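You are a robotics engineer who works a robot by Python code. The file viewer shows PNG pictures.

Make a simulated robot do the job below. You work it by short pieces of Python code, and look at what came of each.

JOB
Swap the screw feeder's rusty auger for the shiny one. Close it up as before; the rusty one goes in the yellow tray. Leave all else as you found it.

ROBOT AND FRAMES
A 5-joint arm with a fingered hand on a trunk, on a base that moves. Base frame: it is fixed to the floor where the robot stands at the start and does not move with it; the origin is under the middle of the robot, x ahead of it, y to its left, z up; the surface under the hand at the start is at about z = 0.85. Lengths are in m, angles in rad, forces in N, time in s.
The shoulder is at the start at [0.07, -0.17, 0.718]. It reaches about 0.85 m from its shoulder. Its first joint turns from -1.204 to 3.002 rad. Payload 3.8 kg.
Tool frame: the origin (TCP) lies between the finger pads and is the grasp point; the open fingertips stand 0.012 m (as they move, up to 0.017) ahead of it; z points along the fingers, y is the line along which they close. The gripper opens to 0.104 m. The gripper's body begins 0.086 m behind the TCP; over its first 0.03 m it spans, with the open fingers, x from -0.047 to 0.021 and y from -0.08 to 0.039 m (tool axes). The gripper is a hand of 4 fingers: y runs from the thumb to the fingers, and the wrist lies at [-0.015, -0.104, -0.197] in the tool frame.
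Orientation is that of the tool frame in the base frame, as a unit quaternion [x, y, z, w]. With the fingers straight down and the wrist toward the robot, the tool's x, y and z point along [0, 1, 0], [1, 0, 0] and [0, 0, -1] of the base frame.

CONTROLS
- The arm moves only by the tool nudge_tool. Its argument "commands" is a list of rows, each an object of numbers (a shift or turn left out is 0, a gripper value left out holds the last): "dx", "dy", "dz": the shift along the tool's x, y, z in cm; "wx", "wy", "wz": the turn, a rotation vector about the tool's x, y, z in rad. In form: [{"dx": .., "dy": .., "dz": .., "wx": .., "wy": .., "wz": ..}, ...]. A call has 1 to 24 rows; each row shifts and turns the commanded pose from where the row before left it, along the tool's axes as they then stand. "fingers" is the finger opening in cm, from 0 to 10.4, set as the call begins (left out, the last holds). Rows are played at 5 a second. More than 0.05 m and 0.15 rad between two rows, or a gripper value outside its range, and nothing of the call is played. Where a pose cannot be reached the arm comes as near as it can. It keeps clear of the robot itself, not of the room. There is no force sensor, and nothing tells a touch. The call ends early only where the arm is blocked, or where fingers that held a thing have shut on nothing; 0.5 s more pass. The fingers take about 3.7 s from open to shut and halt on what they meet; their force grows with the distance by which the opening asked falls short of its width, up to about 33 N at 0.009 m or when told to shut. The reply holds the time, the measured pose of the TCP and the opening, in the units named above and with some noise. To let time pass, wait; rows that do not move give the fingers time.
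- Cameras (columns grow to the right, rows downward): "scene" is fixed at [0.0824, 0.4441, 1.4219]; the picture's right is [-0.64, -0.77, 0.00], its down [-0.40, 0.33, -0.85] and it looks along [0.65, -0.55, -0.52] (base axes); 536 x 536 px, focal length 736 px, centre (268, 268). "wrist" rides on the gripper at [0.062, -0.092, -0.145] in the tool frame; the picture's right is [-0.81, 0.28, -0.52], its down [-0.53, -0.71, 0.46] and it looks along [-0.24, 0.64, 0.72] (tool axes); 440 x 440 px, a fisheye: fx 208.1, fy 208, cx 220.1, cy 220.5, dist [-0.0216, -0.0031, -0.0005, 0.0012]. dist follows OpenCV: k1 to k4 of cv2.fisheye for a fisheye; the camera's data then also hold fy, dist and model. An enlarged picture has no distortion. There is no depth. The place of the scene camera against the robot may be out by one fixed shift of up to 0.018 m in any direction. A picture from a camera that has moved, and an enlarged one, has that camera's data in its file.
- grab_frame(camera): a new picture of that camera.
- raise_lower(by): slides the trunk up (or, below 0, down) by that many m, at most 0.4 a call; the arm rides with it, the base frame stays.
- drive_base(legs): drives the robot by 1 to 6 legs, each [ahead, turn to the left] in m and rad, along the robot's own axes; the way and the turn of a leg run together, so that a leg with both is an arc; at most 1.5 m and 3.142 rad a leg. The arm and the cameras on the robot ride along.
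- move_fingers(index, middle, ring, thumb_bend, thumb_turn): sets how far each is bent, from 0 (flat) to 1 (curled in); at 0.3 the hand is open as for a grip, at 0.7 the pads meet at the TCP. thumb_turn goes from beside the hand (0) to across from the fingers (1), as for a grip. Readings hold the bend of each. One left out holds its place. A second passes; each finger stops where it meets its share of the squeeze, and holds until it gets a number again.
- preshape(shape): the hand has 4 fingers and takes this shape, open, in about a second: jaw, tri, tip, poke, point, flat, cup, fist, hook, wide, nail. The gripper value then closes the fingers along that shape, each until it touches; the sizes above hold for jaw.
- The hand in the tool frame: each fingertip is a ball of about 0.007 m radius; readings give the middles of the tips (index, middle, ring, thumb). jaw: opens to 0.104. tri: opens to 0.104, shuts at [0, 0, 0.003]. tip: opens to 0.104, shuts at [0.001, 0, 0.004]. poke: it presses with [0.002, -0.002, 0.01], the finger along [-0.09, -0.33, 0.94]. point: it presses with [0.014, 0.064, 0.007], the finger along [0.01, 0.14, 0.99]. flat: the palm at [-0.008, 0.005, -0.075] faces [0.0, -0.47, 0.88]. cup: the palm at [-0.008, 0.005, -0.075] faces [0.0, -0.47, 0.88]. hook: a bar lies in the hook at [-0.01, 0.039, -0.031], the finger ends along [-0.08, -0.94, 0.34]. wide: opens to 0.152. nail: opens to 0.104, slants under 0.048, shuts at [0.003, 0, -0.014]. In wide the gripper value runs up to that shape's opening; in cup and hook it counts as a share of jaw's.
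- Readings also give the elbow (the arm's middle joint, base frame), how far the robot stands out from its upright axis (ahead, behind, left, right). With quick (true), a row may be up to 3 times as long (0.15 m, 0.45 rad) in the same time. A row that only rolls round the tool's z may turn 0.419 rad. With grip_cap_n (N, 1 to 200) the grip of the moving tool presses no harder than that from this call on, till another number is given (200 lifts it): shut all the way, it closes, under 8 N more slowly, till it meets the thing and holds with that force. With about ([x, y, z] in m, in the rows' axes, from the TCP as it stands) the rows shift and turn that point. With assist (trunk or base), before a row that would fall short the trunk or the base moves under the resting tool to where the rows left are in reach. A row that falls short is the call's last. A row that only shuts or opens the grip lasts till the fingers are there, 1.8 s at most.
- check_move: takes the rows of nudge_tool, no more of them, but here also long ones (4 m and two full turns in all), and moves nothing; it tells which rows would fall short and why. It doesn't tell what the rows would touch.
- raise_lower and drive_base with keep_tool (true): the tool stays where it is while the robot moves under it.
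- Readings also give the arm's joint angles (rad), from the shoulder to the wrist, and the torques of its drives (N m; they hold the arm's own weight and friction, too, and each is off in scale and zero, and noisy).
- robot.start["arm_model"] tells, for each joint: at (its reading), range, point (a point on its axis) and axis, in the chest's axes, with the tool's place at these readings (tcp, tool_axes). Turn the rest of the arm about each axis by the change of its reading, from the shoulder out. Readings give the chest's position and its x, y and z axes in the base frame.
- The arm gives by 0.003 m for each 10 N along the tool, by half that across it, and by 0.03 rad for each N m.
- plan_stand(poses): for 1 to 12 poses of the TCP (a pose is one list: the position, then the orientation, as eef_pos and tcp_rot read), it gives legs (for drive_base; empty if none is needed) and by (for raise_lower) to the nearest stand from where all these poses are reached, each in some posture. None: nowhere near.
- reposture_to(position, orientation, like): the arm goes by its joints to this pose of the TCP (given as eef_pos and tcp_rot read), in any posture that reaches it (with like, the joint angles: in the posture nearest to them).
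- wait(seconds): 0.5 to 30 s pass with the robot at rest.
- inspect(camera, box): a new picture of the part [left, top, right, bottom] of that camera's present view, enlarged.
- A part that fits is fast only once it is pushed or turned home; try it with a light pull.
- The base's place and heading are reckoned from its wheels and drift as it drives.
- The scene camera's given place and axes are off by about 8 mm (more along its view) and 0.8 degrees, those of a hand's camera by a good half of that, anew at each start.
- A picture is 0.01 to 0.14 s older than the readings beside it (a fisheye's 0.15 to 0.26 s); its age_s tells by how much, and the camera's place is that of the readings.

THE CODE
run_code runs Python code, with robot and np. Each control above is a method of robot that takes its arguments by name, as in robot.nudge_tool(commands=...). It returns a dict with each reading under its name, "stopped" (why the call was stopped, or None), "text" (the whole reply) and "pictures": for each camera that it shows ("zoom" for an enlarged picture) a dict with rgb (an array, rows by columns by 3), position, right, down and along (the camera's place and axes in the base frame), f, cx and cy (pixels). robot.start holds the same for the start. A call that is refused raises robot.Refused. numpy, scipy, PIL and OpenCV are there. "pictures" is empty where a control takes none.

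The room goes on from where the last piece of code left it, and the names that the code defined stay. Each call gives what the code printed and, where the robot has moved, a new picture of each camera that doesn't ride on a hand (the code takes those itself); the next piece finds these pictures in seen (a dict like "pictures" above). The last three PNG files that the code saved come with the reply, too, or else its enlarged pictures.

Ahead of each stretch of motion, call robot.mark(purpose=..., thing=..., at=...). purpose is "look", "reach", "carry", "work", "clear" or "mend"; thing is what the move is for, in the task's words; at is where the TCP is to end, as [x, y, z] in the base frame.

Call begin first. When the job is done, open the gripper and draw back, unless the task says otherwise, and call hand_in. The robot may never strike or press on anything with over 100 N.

Request:
begin()

```text
The code runs in /workdir/runs/start0.
time_s: 0.0
eef_pos: [0.5888, -0.1042, 0.981]
tcp_rot: [0.707, 0.707, -0.001, 0.0]
finger_gap: 0.1036
shape: jaw
bend: [0.3, 0.3, 0.3, 0.3, 0.97]
fingertips: [[0.0055, 0.0573, 0.0027], [-0.0102, 0.0588, 0.0034], [-0.0274, 0.0588, 0.0004], [0.0003, -0.0588, 0.0017]]
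joint angles: [2.217, -0.082, 0.0, 0.421, 0.0, -1.991, 0.082]
joint torques: [14.92, 0.48, 1.32, 5.16, -0.11, 0.5, 0.02]
elbow: [0.3206, -0.1416, 0.9435]
trunk travel left (down, up): [-0.17, 0.77]
robot x, y, heading: [-0.0032, 0.0016, 0.006]
stands out: [0.665, 0.272, 0.309, 0.309]
chest position: [-0.0008, 0.0011, 0.7185]
chest axes: [[1.0, 0.0, 0.0], [0.0, 1.0, 0.0001], [0.0, -0.0001, 1.0]]
at 0 s; pictures: scene
```

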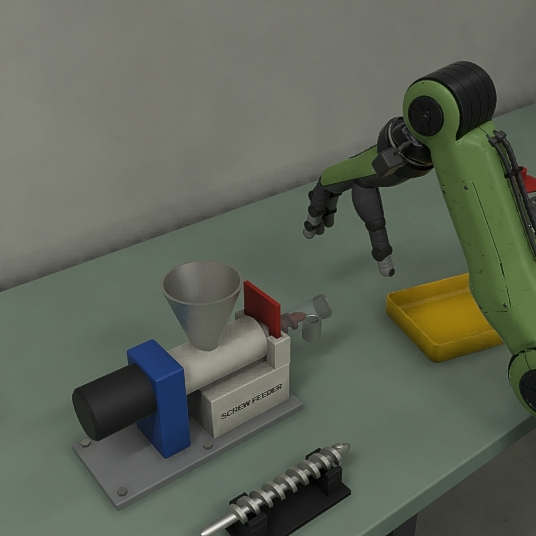

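```python
from PIL import Image
import json
print({k:v for k,v in robot.start.items() if k not in('pictures','text')})
p=robot.start['pictures']
for k in p: print(k,{a:b for a,b in p[k].items() if a!='rgb'})
def save(pic,name,scale=1):
    im=Image.fromarray(np.asarray(pic['rgb']).astype('uint8'))
    if scale!=1: im=im.resize((int(im.width*scale),int(im.height*scale)),Image.LANCZOS)
    im.save(name)
r=robot.inspect(camera='scene',box=[220,255,350,385]);z1=r['pictures']['zoom'];save(z1,'z1.png',1.6);print({a:b for a,b in z1.items() if a!='rgb'},z1['rgb'].shape)
r=robot.inspect(camera='scene',box=[190,366,360,536]);z2=r['pictures']['zoom'];save(z2,'z2.png',1.6)
r=robot.grab_frame(camera='wrist');w0=r['pictures']['wrist'];save(w0,'w0.png',2);print({a:b for a,b in w0.items() if a!='rgb'})
```

```text
{'stopped': None, 'time_s': 0.0, 'eef_pos': [0.5888, -0.1042, 0.981], 'tcp_rot': [0.707, 0.707, -0.001, 0.0], 'finger_gap': 0.1036, 'shape': 'jaw', 'bend': [0.3, 0.3, 0.3, 0.3, 0.97], 'fingertips': [[0.0055, 0.0573, 0.0027], [-0.0102, 0.0588, 0.0034], [-0.0274, 0.0588, 0.0004], [0.0003, -0.0588, 0.0017]], 'joint angles': [2.217, -0.082, 0.0, 0.421, 0.0, -1.991, 0.082], 'joint torques': [14.92, 0.48, 1.32, 5.16, -0.11, 0.5, 0.02], 'elbow': [0.3206, -0.1416, 0.9435], 'trunk travel left (down, up)': [-0.17, 0.77], 'robot x, y, heading': [-0.0032, 0.0016, 0.006], 'stands out': [0.665, 0.272, 0.309, 0.309], 'chest position': [-0.0008, 0.0011, 0.7185], 'chest axes': [[1.0, 0.0, 0.0], [0.0, 1.0, 0.0001], [0.0, -0.0001, 1.0]], 'arm_model': {'at': [2.21622, -0.08255, 0.0, 0.42097, 0.0, -1.99142, 0.08238], 'range': [[-1.15192, 2.96706], [-0.40143, 2.56563], [0.0, 0.0], [0.03491, 2.51327], [0.0, 0.0], [-2.00713, 2.00713], [-3.00197, 3.00197]], 'point': [[0.07, -0.1003, 0.0001], [0.07, -0.1695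, 0.0001], [0.1511, -0.1611, 0.0611], [0.3224, -0.1415, 0.2273], [0.392, -0.1336, 0.2922], [0.4847, -0.1191, 0.4606], [0.5178, -0.1191, 0.4166]], 'axis': [[0.0, -1.0, 0.0001], [0.6015, -0.0001, -0.7989], [0.0, 0.0, 0.0], [0.0659, -0.9966, 0.0497], [0.0, 0.0, 0.0], [0.0659, -0.9966, 0.0497], [0.6018, -0.0001, -0.7986]], 'slides': [False, False, False, False, False, False, False], 'tcp': [0.5891, -0.1041, 0.2633], 'tool_axes': [[-0.0001, 1.0, -0.0002], [1.0, 0.0001, 0.0], [0.0, -0.0002, -1.0]]}}
scene {'position': array([0.0824, 0.4441, 1.4219]), 'right': array([-0.6418, -0.7668,  0.    ]), 'down': array([-0.4   ,  0.3348, -0.8532]), 'along': array([ 0.6543, -0.5476, -0.5216]), 'f': 736.3, 'cx': 268.0, 'cy': 268.0, 'age_s': 0.044}
wrist {'position': array([ 0.4971, -0.0401,  1.1268]), 'right': array([ 0.2751, -0.8109,  0.5166]), 'down': array([-0.7133, -0.5324, -0.4558]), 'along': array([ 0.6446, -0.243 , -0.7249]), 'f': 208.1, 'cx': 220.1, 'cy': 220.5, 'fy': 208.0, 'dist': array([-0.0216, -0.0031, -0.0005,  0.0012]), 'model': 'fisheye', 'age_s': 0.228}
{'position': array([0.0824, 0.4441, 1.4219]), 'right': array([-0.6418, -0.7668,  0.    ]), 'down': array([-0.4   ,  0.3348, -0.8532]), 'along': array([ 0.6543, -0.5476, -0.5216]), 'f': 3035.9, 'cx': 197.9, 'cy': 53.6, 'age_s': 0.044} (536, 536, 3)
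{'position': array([ 0.4971, -0.0401,  1.1268]), 'right': array([ 0.2751, -0.8109,  0.5166]), 'down': array([-0.7133, -0.5324, -0.4558]), 'along': array([ 0.6446, -0.243 , -0.7249]), 'f': 208.1, 'cx': 220.1, 'cy': 220.5, 'fy': 208.0, 'dist': array([-0.0216, -0.0031, -0.0005,  0.0012]), 'model': 'fisheye', 'age_s': 0.228}
at 0 s; pictures: z1.png, z2.png, w0.png
```

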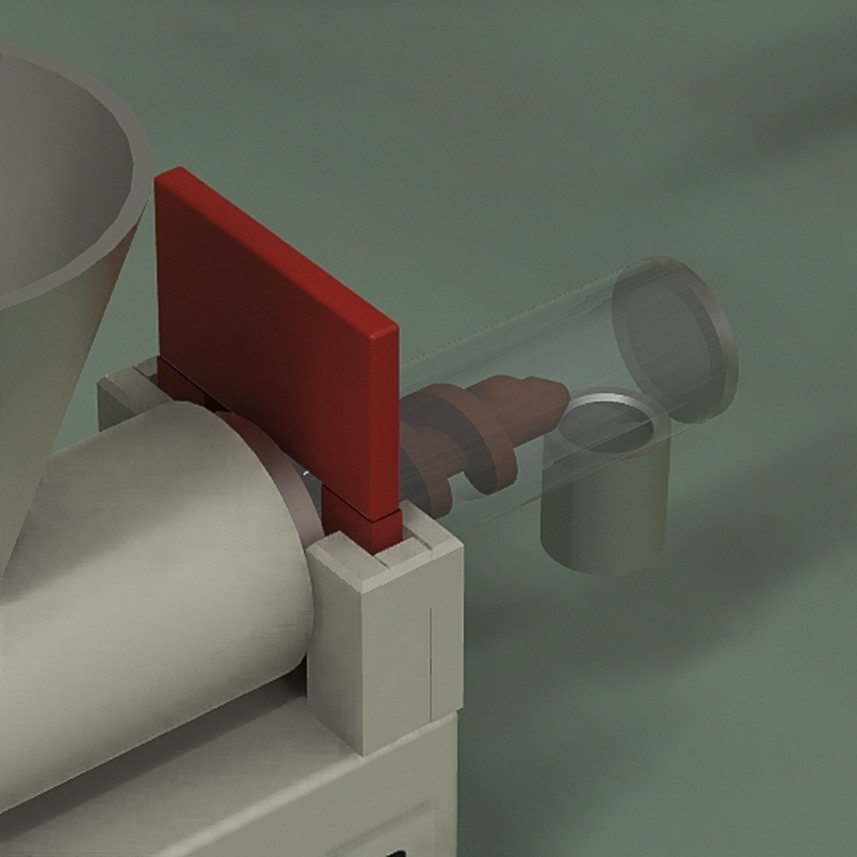

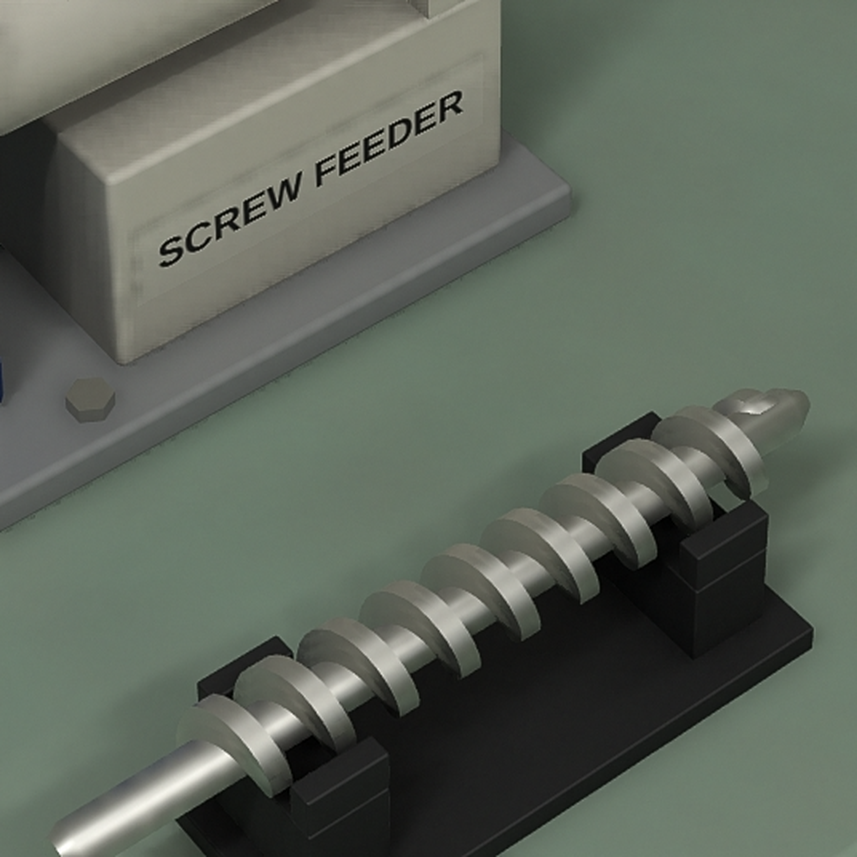

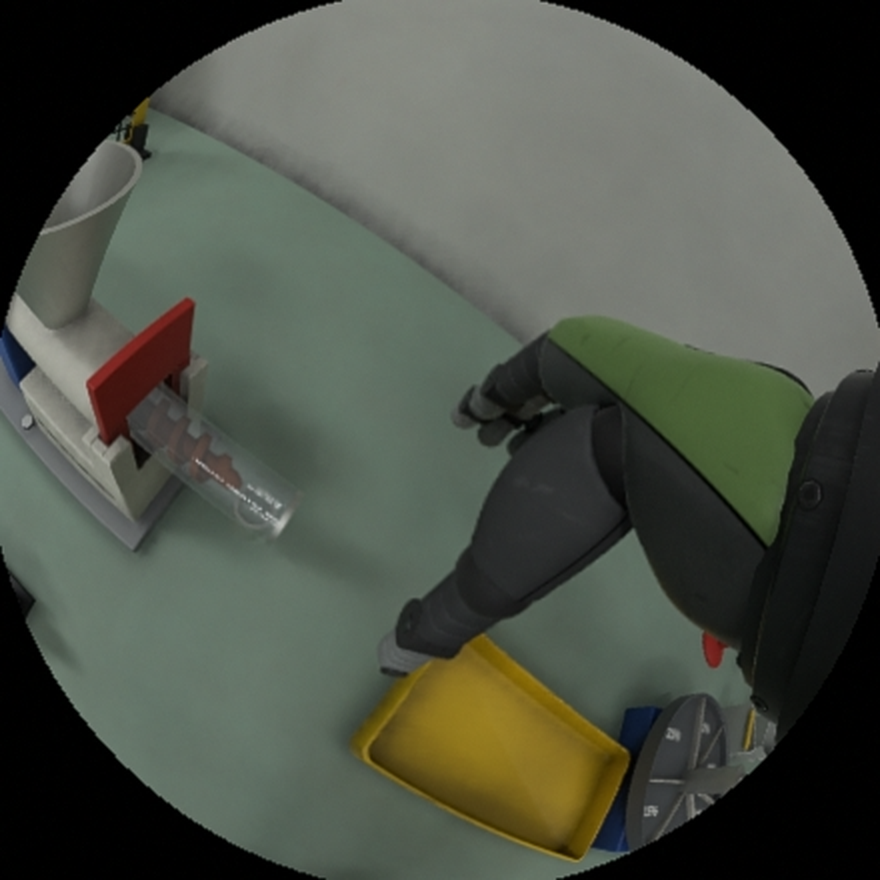

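```python
def insp(cam,box,name=None,scale=1.6):
    r=robot.inspect(camera=cam,box=[int(b) for b in box]);z=r['pictures']['zoom']
    if name: save(z,name,scale)
    return z
zw1=insp('wrist',[20,135,170,285],'a.png',2)
print({a:b for a,b in zw1.items() if a!='rgb'},zw1['rgb'].shape)
zs1=insp('scene',[60,245,330,515],'b.png',1.8)
zs2=insp('scene',[356,150,536,380],'c.png',1.6)
```

```text
{'position': array([ 0.4971, -0.0401,  1.1268]), 'right': array([ 0.2751, -0.8109,  0.5166]), 'down': array([-0.7133, -0.5324, -0.4558]), 'along': array([ 0.6446, -0.243 , -0.7249]), 'f': 302.2, 'cx': 514.2, 'cy': 251.4, 'age_s': 0.228} (440, 440, 3)
at 0 s; pictures: a.png, b.png, c.png
```

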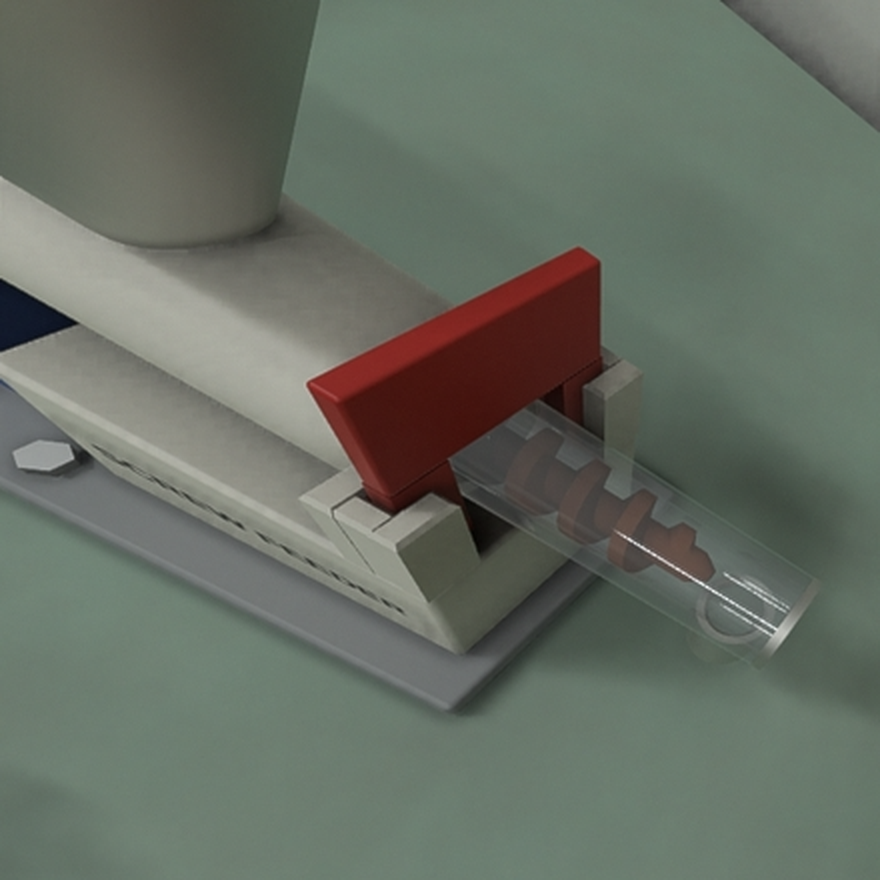

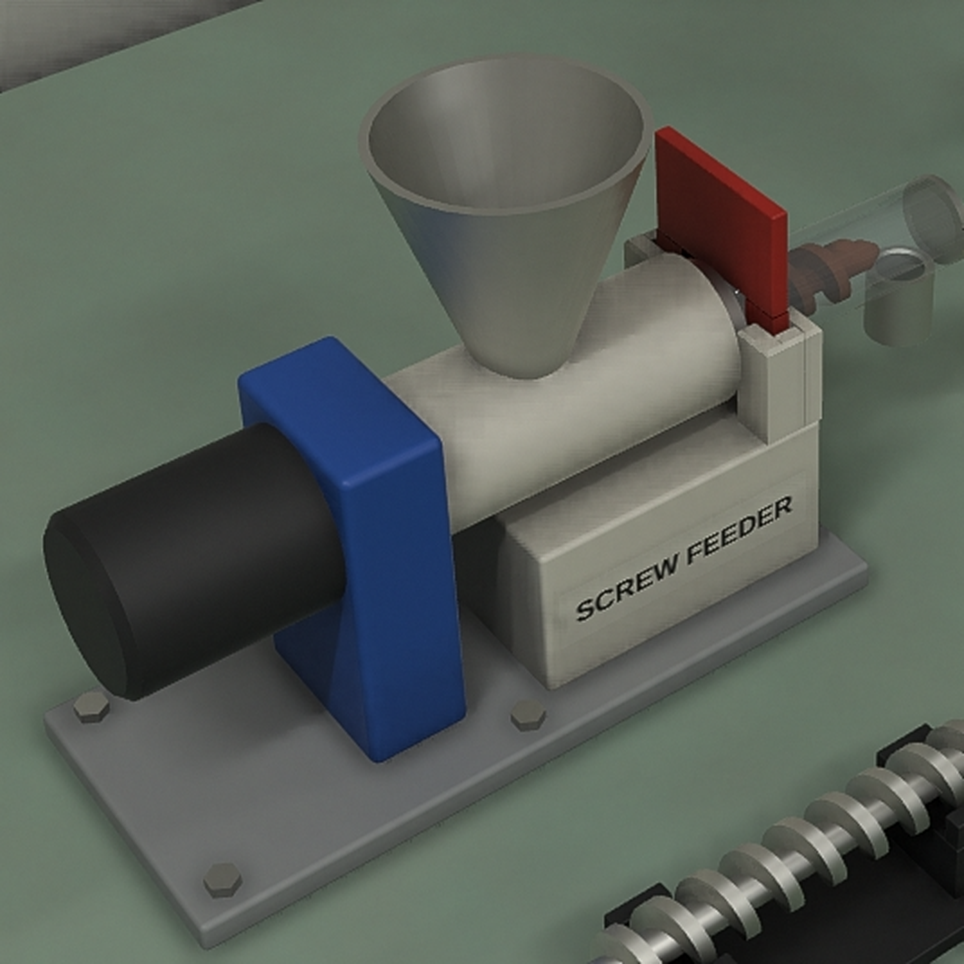

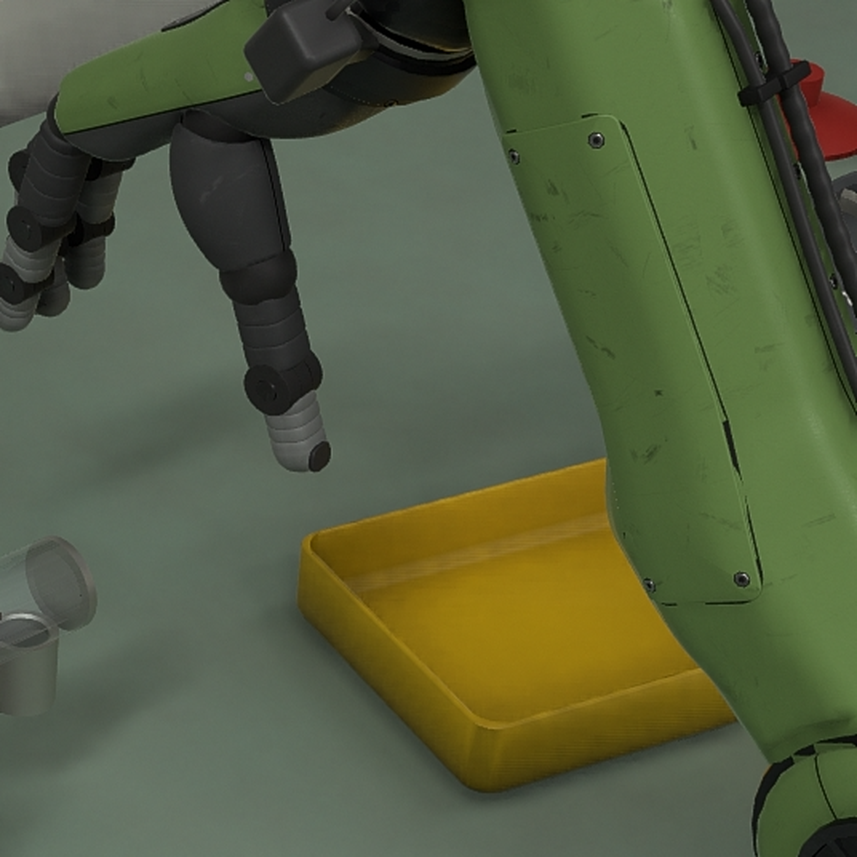

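```python
import cv2
from scipy.spatial.transform import Rotation as Rot
from scipy.optimize import least_squares
np.set_printoptions(precision=4,suppress=True,linewidth=160)
def Rcam(p): return np.array([p['right'],p['down'],p['along']]).T
def ray(p,u,v,s=1):
    u=(u+.5)/s-.5;v=(v+.5)/s-.5
    if p.get('model')=='fisheye':
        K=np.array([[p['f'],0,p['cx']],[0,p['fy'],p['cy']],[0,0,1]])
        x,y=cv2.fisheye.undistortPoints(np.array([[[u,v]]],float),K,np.array(p['dist']))[0,0]
    else: x,y=(u-p['cx'])/p['f'],(v-p['cy'])/p['f']
    d=Rcam(p)@np.array([x,y,1.]);return np.array(p['position'],float),d/np.linalg.norm(d)
def proj(p,X,s=1):
    X=np.atleast_2d(X);c=(X-np.array(p['position']))@Rcam(p)
    if p.get('model')=='fisheye':
        rr=np.hypot(c[:,0],c[:,1]);th=np.arctan2(rr,c[:,2]);k=p['dist']
        td=th*(1+k[0]*th**2+k[1]*th**4+k[2]*th**6+k[3]*th**8)
        uv=np.c_[p['f']*td*c[:,0]/rr+p['cx'],p['fy']*td*c[:,1]/rr+p['cy']]
    else: uv=np.c_[p['f']*c[:,0]/c[:,2]+p['cx'],p['f']*c[:,1]/c[:,2]+p['cy']]
    return (uv+.5)*s-.5
def tri(*rays):
    A=np.zeros((3,3));b=np.zeros(3)
    for o,d in rays:
        M=np.eye(3)-np.outer(d,d);A+=M;b+=M@o
    X=np.linalg.solve(A,b)
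    return X,[round(float(np.linalg.norm(np.cross(X-o,d))),4) for o,d in rays]
def onz(r,z): o,d=r;return o+d*(z-o[2])/d[2]
for n,a,b in [('far+',(155,178),(580,247)),('far-',(182,166),(601,262)),('near+',(371,337),(307,383)),('near-',(399,324),(337,402)),('clipbot near-',(402,510),(390,502)),('post near -',(464,545),(398,546)),('tip',(570,395),(712,575)),('cap',(680,338),(795,618))]:
    print(n,tri(ray(z1,*a,1.6),ray(zw1,*b,2)))
print('plate corner top',tri(ray(zs1,868,567,1.8),ray(zw1,449,711,2)))
print('block bottom',tri(ray(zs1,817,551,1.8),ray(zw1,465,653,2)))
for n,uv in [('plate FL bot',(207,950)),('plate FR bot',(868,587)),('plate BL bot',(47,733))]:
    print(n,onz(ray(zs1,*uv,1.8),.85))
print('thumb',tri(ray(zs2,299,450,1.6),ray(w0,397,657,2)))
for uv in [(302,610),(483,793)]: print('tray',onz(ray(zs2,*uv,1.6),.85))
for uv in [(353,745),(580,860),(630,752),(478,632)]: print('tray',onz(ray(w0,*uv,2),.88))
for uv in [(812,648),(497,857)]: print('rack',onz(ray(z2,*uv,1.6),.85))
S0=robot.start['pictures']['scene']
for uv in [(358,535),(530,420),(0,291),(300,189)]: print('table edge',onz(ray(S0,*uv),.85))
```

```text
far+ (array([0.6018, 0.0416, 1.0011]), [0.0022, 0.0022])
far- (array([0.6014, 0.0363, 1.0014]), [0.0023, 0.0023])
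near+ (array([0.5448, 0.0443, 1.0019]), [0.002, 0.002])
near- (array([0.5442, 0.0391, 1.0023]), [0.0021, 0.0021])
clipbot near- (array([0.5436, 0.0385, 0.9674]), [0.0021, 0.0021])
post near - (array([0.537 , 0.0324, 0.9622]), [0.001, 0.001])
tip (array([ 0.5681, -0.0195,  0.9506]), [0.0013, 0.0013])
cap (array([ 0.5681, -0.0448,  0.9513]), [0.0012, 0.0012])
plate corner top (array([0.5227, 0.0245, 0.8773]), [0.0013, 0.0013])
block bottom (array([0.5378, 0.0324, 0.8781]), [0.001, 0.001])
plate FL bot [0.5478 0.2441 0.85  ]
plate FR bot [0.5392 0.0103 0.85  ]
plate BL bot [0.6487 0.2397 0.85  ]
thumb (array([ 0.522 , -0.0933,  1.0018]), [0.0014, 0.0014])
tray [ 0.6061 -0.2039  0.85  ]
tray [ 0.4964 -0.1711  0.85  ]
tray [ 0.4791 -0.1399  0.88  ]
tray [ 0.3998 -0.379   0.88  ]
tray [ 0.5164 -0.4149  0.88  ]
tray [ 0.5838 -0.2007  0.88  ]
rack [0.4173 0.0567 0.85  ]
rack [0.4199 0.1367 0.85  ]
table edge [0.3789 0.0863 0.85  ]
table edge [ 0.3638 -0.1717  0.85  ]
table edge [0.9956 0.1749 0.85  ]
table edge [ 0.9725 -0.3762  0.85  ]
at 0 s; pictures: none, as the robot has not moved
```

```python
AM=robot.start['arm_model'];q0=np.array(AM['at']);PT=np.array(AM['point']);AX=np.array(AM['axis']);RG=np.array(AM['range'])
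JI=[0,1,3,5,6]
T0=np.eye(4);T0[:3,:3]=Rot.from_matrix(np.array(AM['tool_axes']).T).as_matrix();T0[:3,3]=AM['tcp']
def rotm(a,t):
    a=np.asarray(a,float);a=a/np.linalg.norm(a);K=np.array([[0,-a[2],a[1]],[a[2],0,-a[0]],[-a[1],a[0],0]]);return np.eye(3)+np.sin(t)*K+(1-np.cos(t))*K@K
def fk(q5,h=.7185,base=(0,0,0),pts=False):
    T=np.eye(4);T[:3,:3]=rotm([0,0,1],base[2]);T[:3,3]=[base[0],base[1],h];P=[]
    for j,q in zip(JI,q5):
        P.append(T[:3,:3]@PT[j]+T[:3,3])
        M=np.eye(4);M[:3,:3]=rotm(AX[j],q-q0[j]);M[:3,3]=PT[j]-M[:3,:3]@PT[j];T=T@M
    T=T@T0
    return (T,P) if pts else T
LO=RG[JI,0];HI=RG[JI,1]
def ik(p,R,base=(0,0,0),x0=None,hl=(.55,1.48)):
    if x0 is None: x0=np.r_[q0[JI],.7185]
    lo=np.r_[LO,hl[0]];hi=np.r_[HI,hl[1]]
    def f(x):
        T=fk(x[:5],x[5],base);return np.r_[T[:3,3]-p,.2*Rot.from_matrix(T[:3,:3]@R.T).as_rotvec()]
    s=least_squares(f,np.clip(x0,lo+1e-6,hi-1e-6),bounds=(lo,hi),xtol=1e-7,ftol=1e-7,max_nfev=60)
    return s.x,np.linalg.norm(s.fun)
RD=np.array([[0,1,0],[1,0,0],[0,0,-1.]]).T
def Rt(pitch=0,yaw=0,roll=0):
    # pitch>0: fingers lean ahead
    return rotm([0,0,1],yaw)@rotm([1,0,0],roll)@rotm([0,1,0],-pitch)@RD
import time
t=time.time()
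for pitch in [0,15,30,45,60]:
    x=None
    for y in [-.15,-.1,-.05,0,.05,.1]:
        x,e=ik(np.array([.58,y,.935]),Rt(np.radians(pitch),-.04),x0=x)
        print(pitch,y,x,round(e,4),fk(x[:5],x[5],pts=True)[1][2])
print(time.time()-t)
print(robot.check_move(commands=[{'dx':2}]*8)['text'])
print(robot.check_move(commands=[{'dz':-2}]*8)['text'])
print(robot.check_move(commands=[{'dx':-2}]*8))
```

```text
0 -0.15 [ 2.4188 -0.0063  0.0349 -1.8084  0.0378  0.6576] 0.0045 [ 0.2723 -0.1674  0.9319]
0 -0.1 [ 2.4153 -0.0922  0.0349 -1.806   0.1223  0.6612] 0.0011 [ 0.2723 -0.1382  0.9337]
0 -0.05 [ 2.3521 -0.1749  0.1562 -1.865   0.2052  0.6678] 0.0 [ 0.2864 -0.1104  0.9244]
0 0 [ 2.3073 -0.2575  0.2152 -1.8801  0.2884  0.6824] 0.0 [ 0.2933 -0.083   0.9249]
0 0.05 [ 2.2837 -0.3415  0.2096 -1.852   0.3726  0.7032] 0.0 [ 0.2926 -0.0558  0.935 ]
0 0.1 [ 2.2088 -0.4014  0.3093 -1.8658  0.4417  0.7217] 0.0119 [ 0.3033 -0.0369  0.9317]
15 -0.15 [ 2.5148 -0.0059  0.0349 -1.6426  0.0305  0.5872] 0.0062 [ 0.2451 -0.1675  0.8796]
15 -0.1 [ 2.512  -0.0871  0.0349 -1.6416  0.1118  0.5904] 0.0057 [ 0.2451 -0.1399  0.8813]
15 -0.05 [ 2.5043 -0.1686  0.0349 -1.6355  0.1933  0.5986] 0.0053 [ 0.2453 -0.1125  0.8853]
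15 0 [ 2.4913 -0.2503  0.0349 -1.6242  0.2752  0.6119] 0.0055 [ 0.2455 -0.0854  0.8917]
15 0.05 [ 2.4723 -0.3322  0.0349 -1.6069  0.3574  0.6306] 0.0064 [ 0.2458 -0.0588  0.9008]
15 0.1 [ 2.4476 -0.4014  0.0428 -1.5824  0.432   0.649 ] 0.0112 [ 0.2471 -0.0368  0.9083]
30 -0.15 [ 2.2093 -0.004   0.8029 -1.8434  0.0201  0.55  ] 0.0078 [ 0.3249 -0.1681  0.7762]
30 -0.1 [ 2.2346 -0.0771  0.7433 -1.8187  0.0848  0.55  ] 0.015 [ 0.3183 -0.1434  0.782 ]
30 -0.05 [ 2.3364 -0.1514  0.5148 -1.7181  0.156   0.55  ] 0.0205 [ 0.2914 -0.1183  0.804 ]
30 0 [ 2.5585 -0.236   0.0349 -1.4514  0.248   0.55  ] 0.0161 [ 0.227  -0.0901  0.8419]
30 0.05 [ 2.5517 -0.3105  0.0349 -1.4293  0.323   0.5576] 0.0187 [ 0.2251 -0.0658  0.8428]
30 0.1 [ 2.5318 -0.3875  0.0349 -1.4132  0.3984  0.5791] 0.023 [ 0.2257 -0.0412  0.8538]
45 -0.15 [ 1.9907 -0.003   1.2594 -1.8192  0.0092  0.55  ] 0.0087 [ 0.3679 -0.1685  0.7156]
45 -0.1 [ 2.0012 -0.0755  1.2304 -1.8081  0.0511  0.55  ] 0.0214 [ 0.3652 -0.1439  0.7183]
45 -0.05 [ 2.0286 -0.1469  1.16   -1.7805  0.0958  0.55  ] 0.0334 [ 0.3581 -0.1198  0.7251]
45 0 [ 2.0822 -0.2164  1.031  -1.7308  0.1474  0.55  ] 0.0441 [ 0.3446 -0.0966  0.7382]
45 0.05 [ 2.223  -0.2852  0.7237 -1.6174  0.2212  0.55  ] 0.052 [ 0.3109 -0.074   0.7714]
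45 0.1 [ 2.555  -0.3748  0.0349 -1.2659  0.3502  0.55  ] 0.0433 [ 0.2202 -0.0452  0.8296]
60 -0.15 [ 1.8133 -0.0028  1.5573 -1.6776 -0.002   0.55  ] 0.009 [ 0.3924 -0.1686  0.6604]
60 -0.1 [ 1.8192 -0.0782  1.5368 -1.6678  0.0119  0.55  ] 0.0248 [ 0.3907 -0.143   0.6621]
60 -0.05 [ 1.834  -0.152   1.49   -1.6463  0.028   0.55  ] 0.0402 [ 0.3863 -0.1181  0.6661]
60 0 [ 1.861  -0.2229  1.4123 -1.6129  0.049   0.55  ] 0.0548 [ 0.3787 -0.0945  0.6733]
60 0.05 [ 1.9074 -0.2894  1.2935 -1.5663  0.0795  0.55  ] 0.0683 [ 0.3673 -0.0726  0.6855]
60 0.1 [ 1.9938 -0.3504  1.0996 -1.5001  0.1294  0.55  ] 0.0798 [ 0.3485 -0.053   0.708 ]
0.7005846500396729
would fall short: row 3, 5, 6, 7, 8 (row 3: the arm is stretched; short by 0.011 m and 0.0 rad; no clear posture reaches the last pose from here; it does with the tool turned by [0.367, -0.367, 0.0] rad about the base axes; with assist the robot looks for a place from which the rows are in reach)
fingertips at the last pose, as now bent (base frame): [[0.647, 0.062, 0.978], [0.648, 0.045, 0.977], [0.648, 0.028, 0.981], [0.53, 0.056, 0.979]]
would fall short: row 1, 2, 3, 4, 5, 6, 7, 8 (row 1: the arm is stretched; short by 0.015 m and 0.0 rad; no clear posture reaches the last pose from here; with assist the robot looks for a place from which the rows are in reach)
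fingertips at the last pose, as now bent (base frame): [[0.647, -0.098, 1.138], [0.648, -0.115, 1.137], [0.648, -0.132, 1.141], [0.53, -0.104, 1.139]]
{'stopped': None, 'text': 'would fall short: row 8 (row 8: the arm is stretched; short by 0.011 m and 0.0 rad; no clear posture reaches the last pose from here; with assist the robot looks for a place from which the rows are in reach)\nfingertips at the last pose, as now bent (base frame): [[0.647, -0.258, 0.978], [0.648, -0.275, 0.977], [0.648, -0.292, 0.981], [0.53, -0.264, 0.979]]', 'would fall short': 'row 8 (row 8: the arm is stretched; short by 0.011 m and 0.0 rad; no clear posture reaches the last pose from here; with assist the robot looks for a place from which the rows are in reach)', 'fingertips at the last pose, as now bent (base frame)': [[0.647, -0.258, 0.978], [0.648, -0.275, 0.977], [0.648, -0.292, 0.981], [0.53, -0.264, 0.979]], 'pictures': {}}
at 0 s; pictures: scene
```

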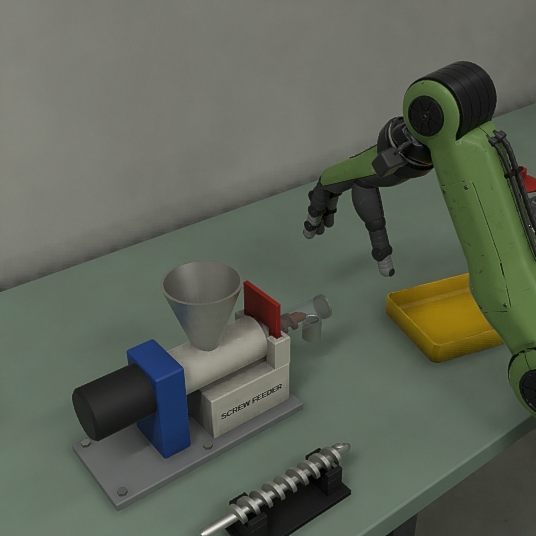

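```python
from PIL import ImageDraw
def grid(pic,name,scale=2,step=50,gain=1.0,marks=None,lines=None):
    a=np.clip(np.asarray(pic['rgb']).astype(float)*gain,0,255).astype('uint8')
    im=Image.fromarray(a);im=im.resize((int(im.width*scale),int(im.height*scale)),Image.LANCZOS);d=ImageDraw.Draw(im)
    if step:
        for u in range(0,im.width,step):
            d.line([u,0,u,6],fill='yellow');d.line([0,u,6,u],fill='yellow')
            if u%100==0: d.text((u+2,6),str(u),fill='yellow');d.text((8,u-4),str(u),fill='yellow')
    if marks is not None:
        for u,v in proj(pic,np.array(marks),scale):
            d.line([u-5,v,u+5,v],fill='cyan');d.line([u,v-5,u,v+5],fill='cyan')
    if lines is not None:
        for L in lines: d.line([tuple(x) for x in proj(pic,np.array(L),scale)],fill='cyan')
    im.save(name)
def pose(r): return np.array(r['eef_pos']),Rot.from_quat(r['tcp_rot']).as_matrix()
def tips(r): p,R=pose(r);return np.array(r['fingertips'])@R.T+p
r0=robot.start
sA=insp('scene',[295,180,405,290]);grid(sA,'a.png',2,gain=1.4,marks=tips(r0))
wA=insp('wrist',[160,180,330,350]);grid(wA,'b.png',2,gain=1.4,marks=tips(r0))
wB=insp('wrist',[35,140,125,280]);grid(wB,'c.png',2.4,gain=1.4)
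print(wB['rgb'].shape)
rs=[robot.grab_frame(camera='scene') for i in range(6)]
print([r.get('eef_pos') for r in rs],rs[0].keys(),rs[0]['text'])
```

```text
(440, 440, 3)
[None, None, None, None, None, None] dict_keys(['stopped', 'text', 'taken', 'pictures']) taken
at 0 s; pictures: a.png, b.png, c.png
```

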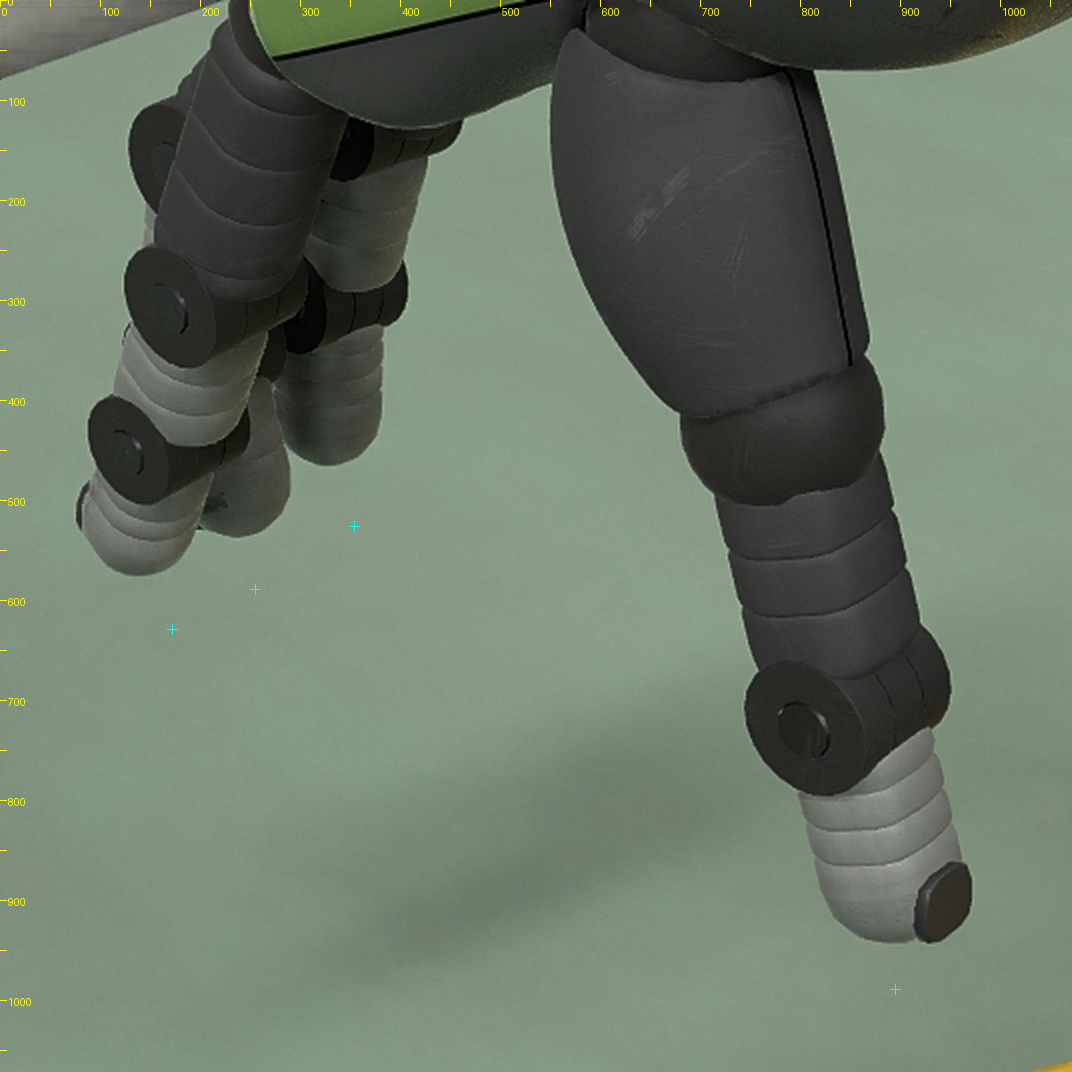

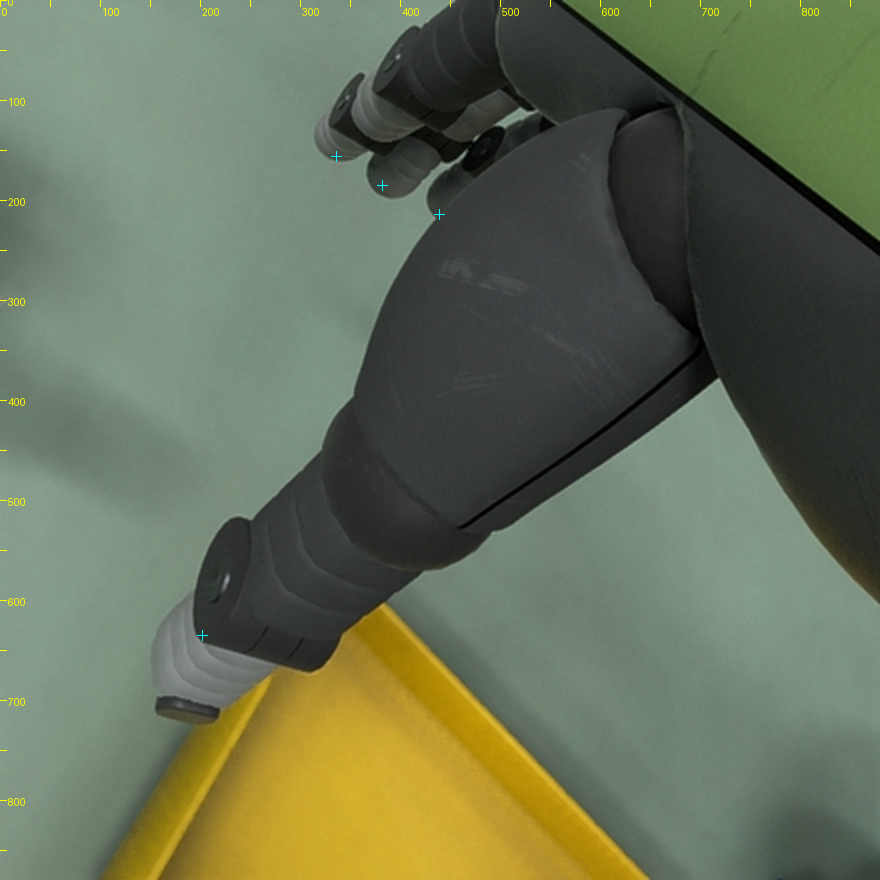

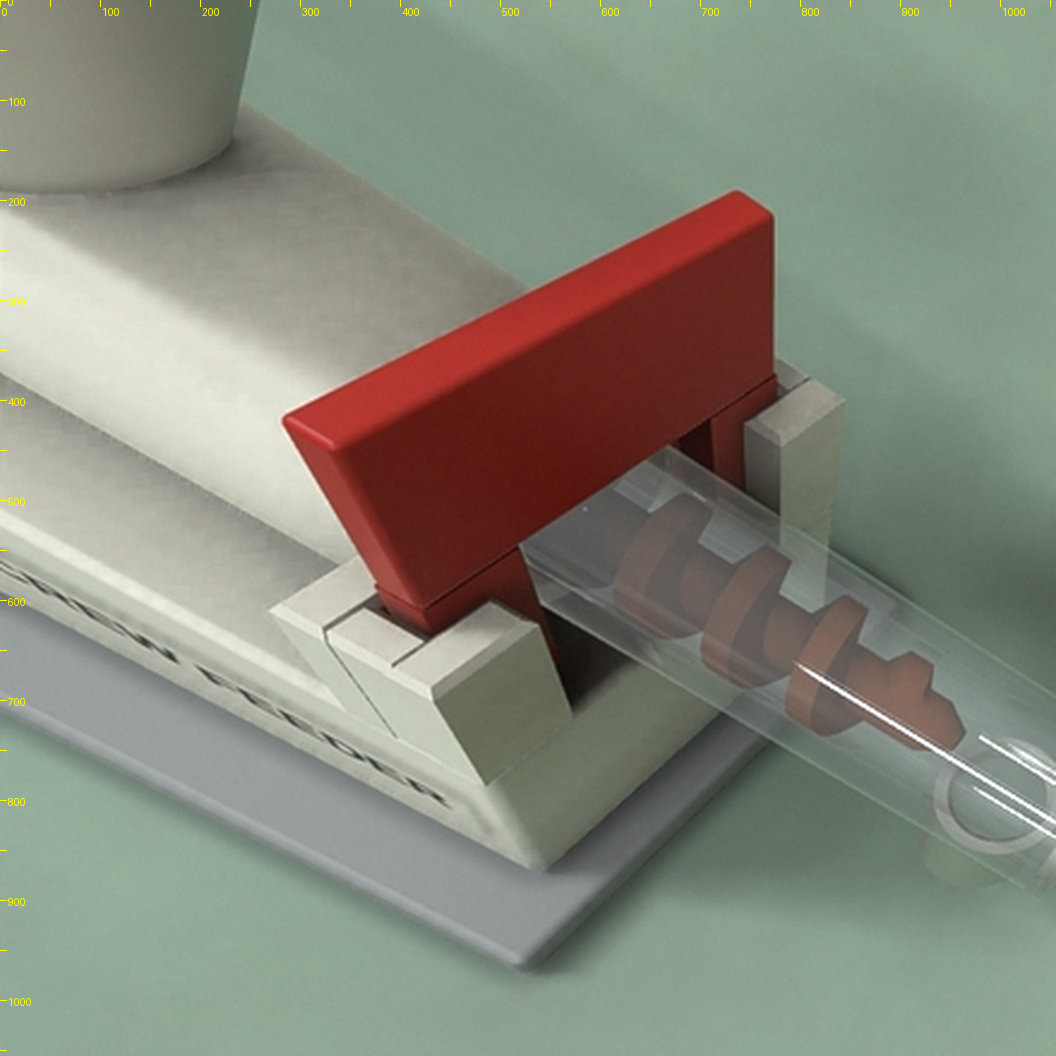

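```python
sB=insp('scene',[215,275,315,375]);grid(sB,'a.png',2,gain=1.4)
sC=insp('scene',[190,335,310,455]);grid(sC,'b.png',2,gain=1.4)
sD=insp('scene',[65,380,200,515]);grid(sD,'c.png',2,gain=1.4)
```

```text
at 0 s; pictures: a.png, b.png, c.png
```

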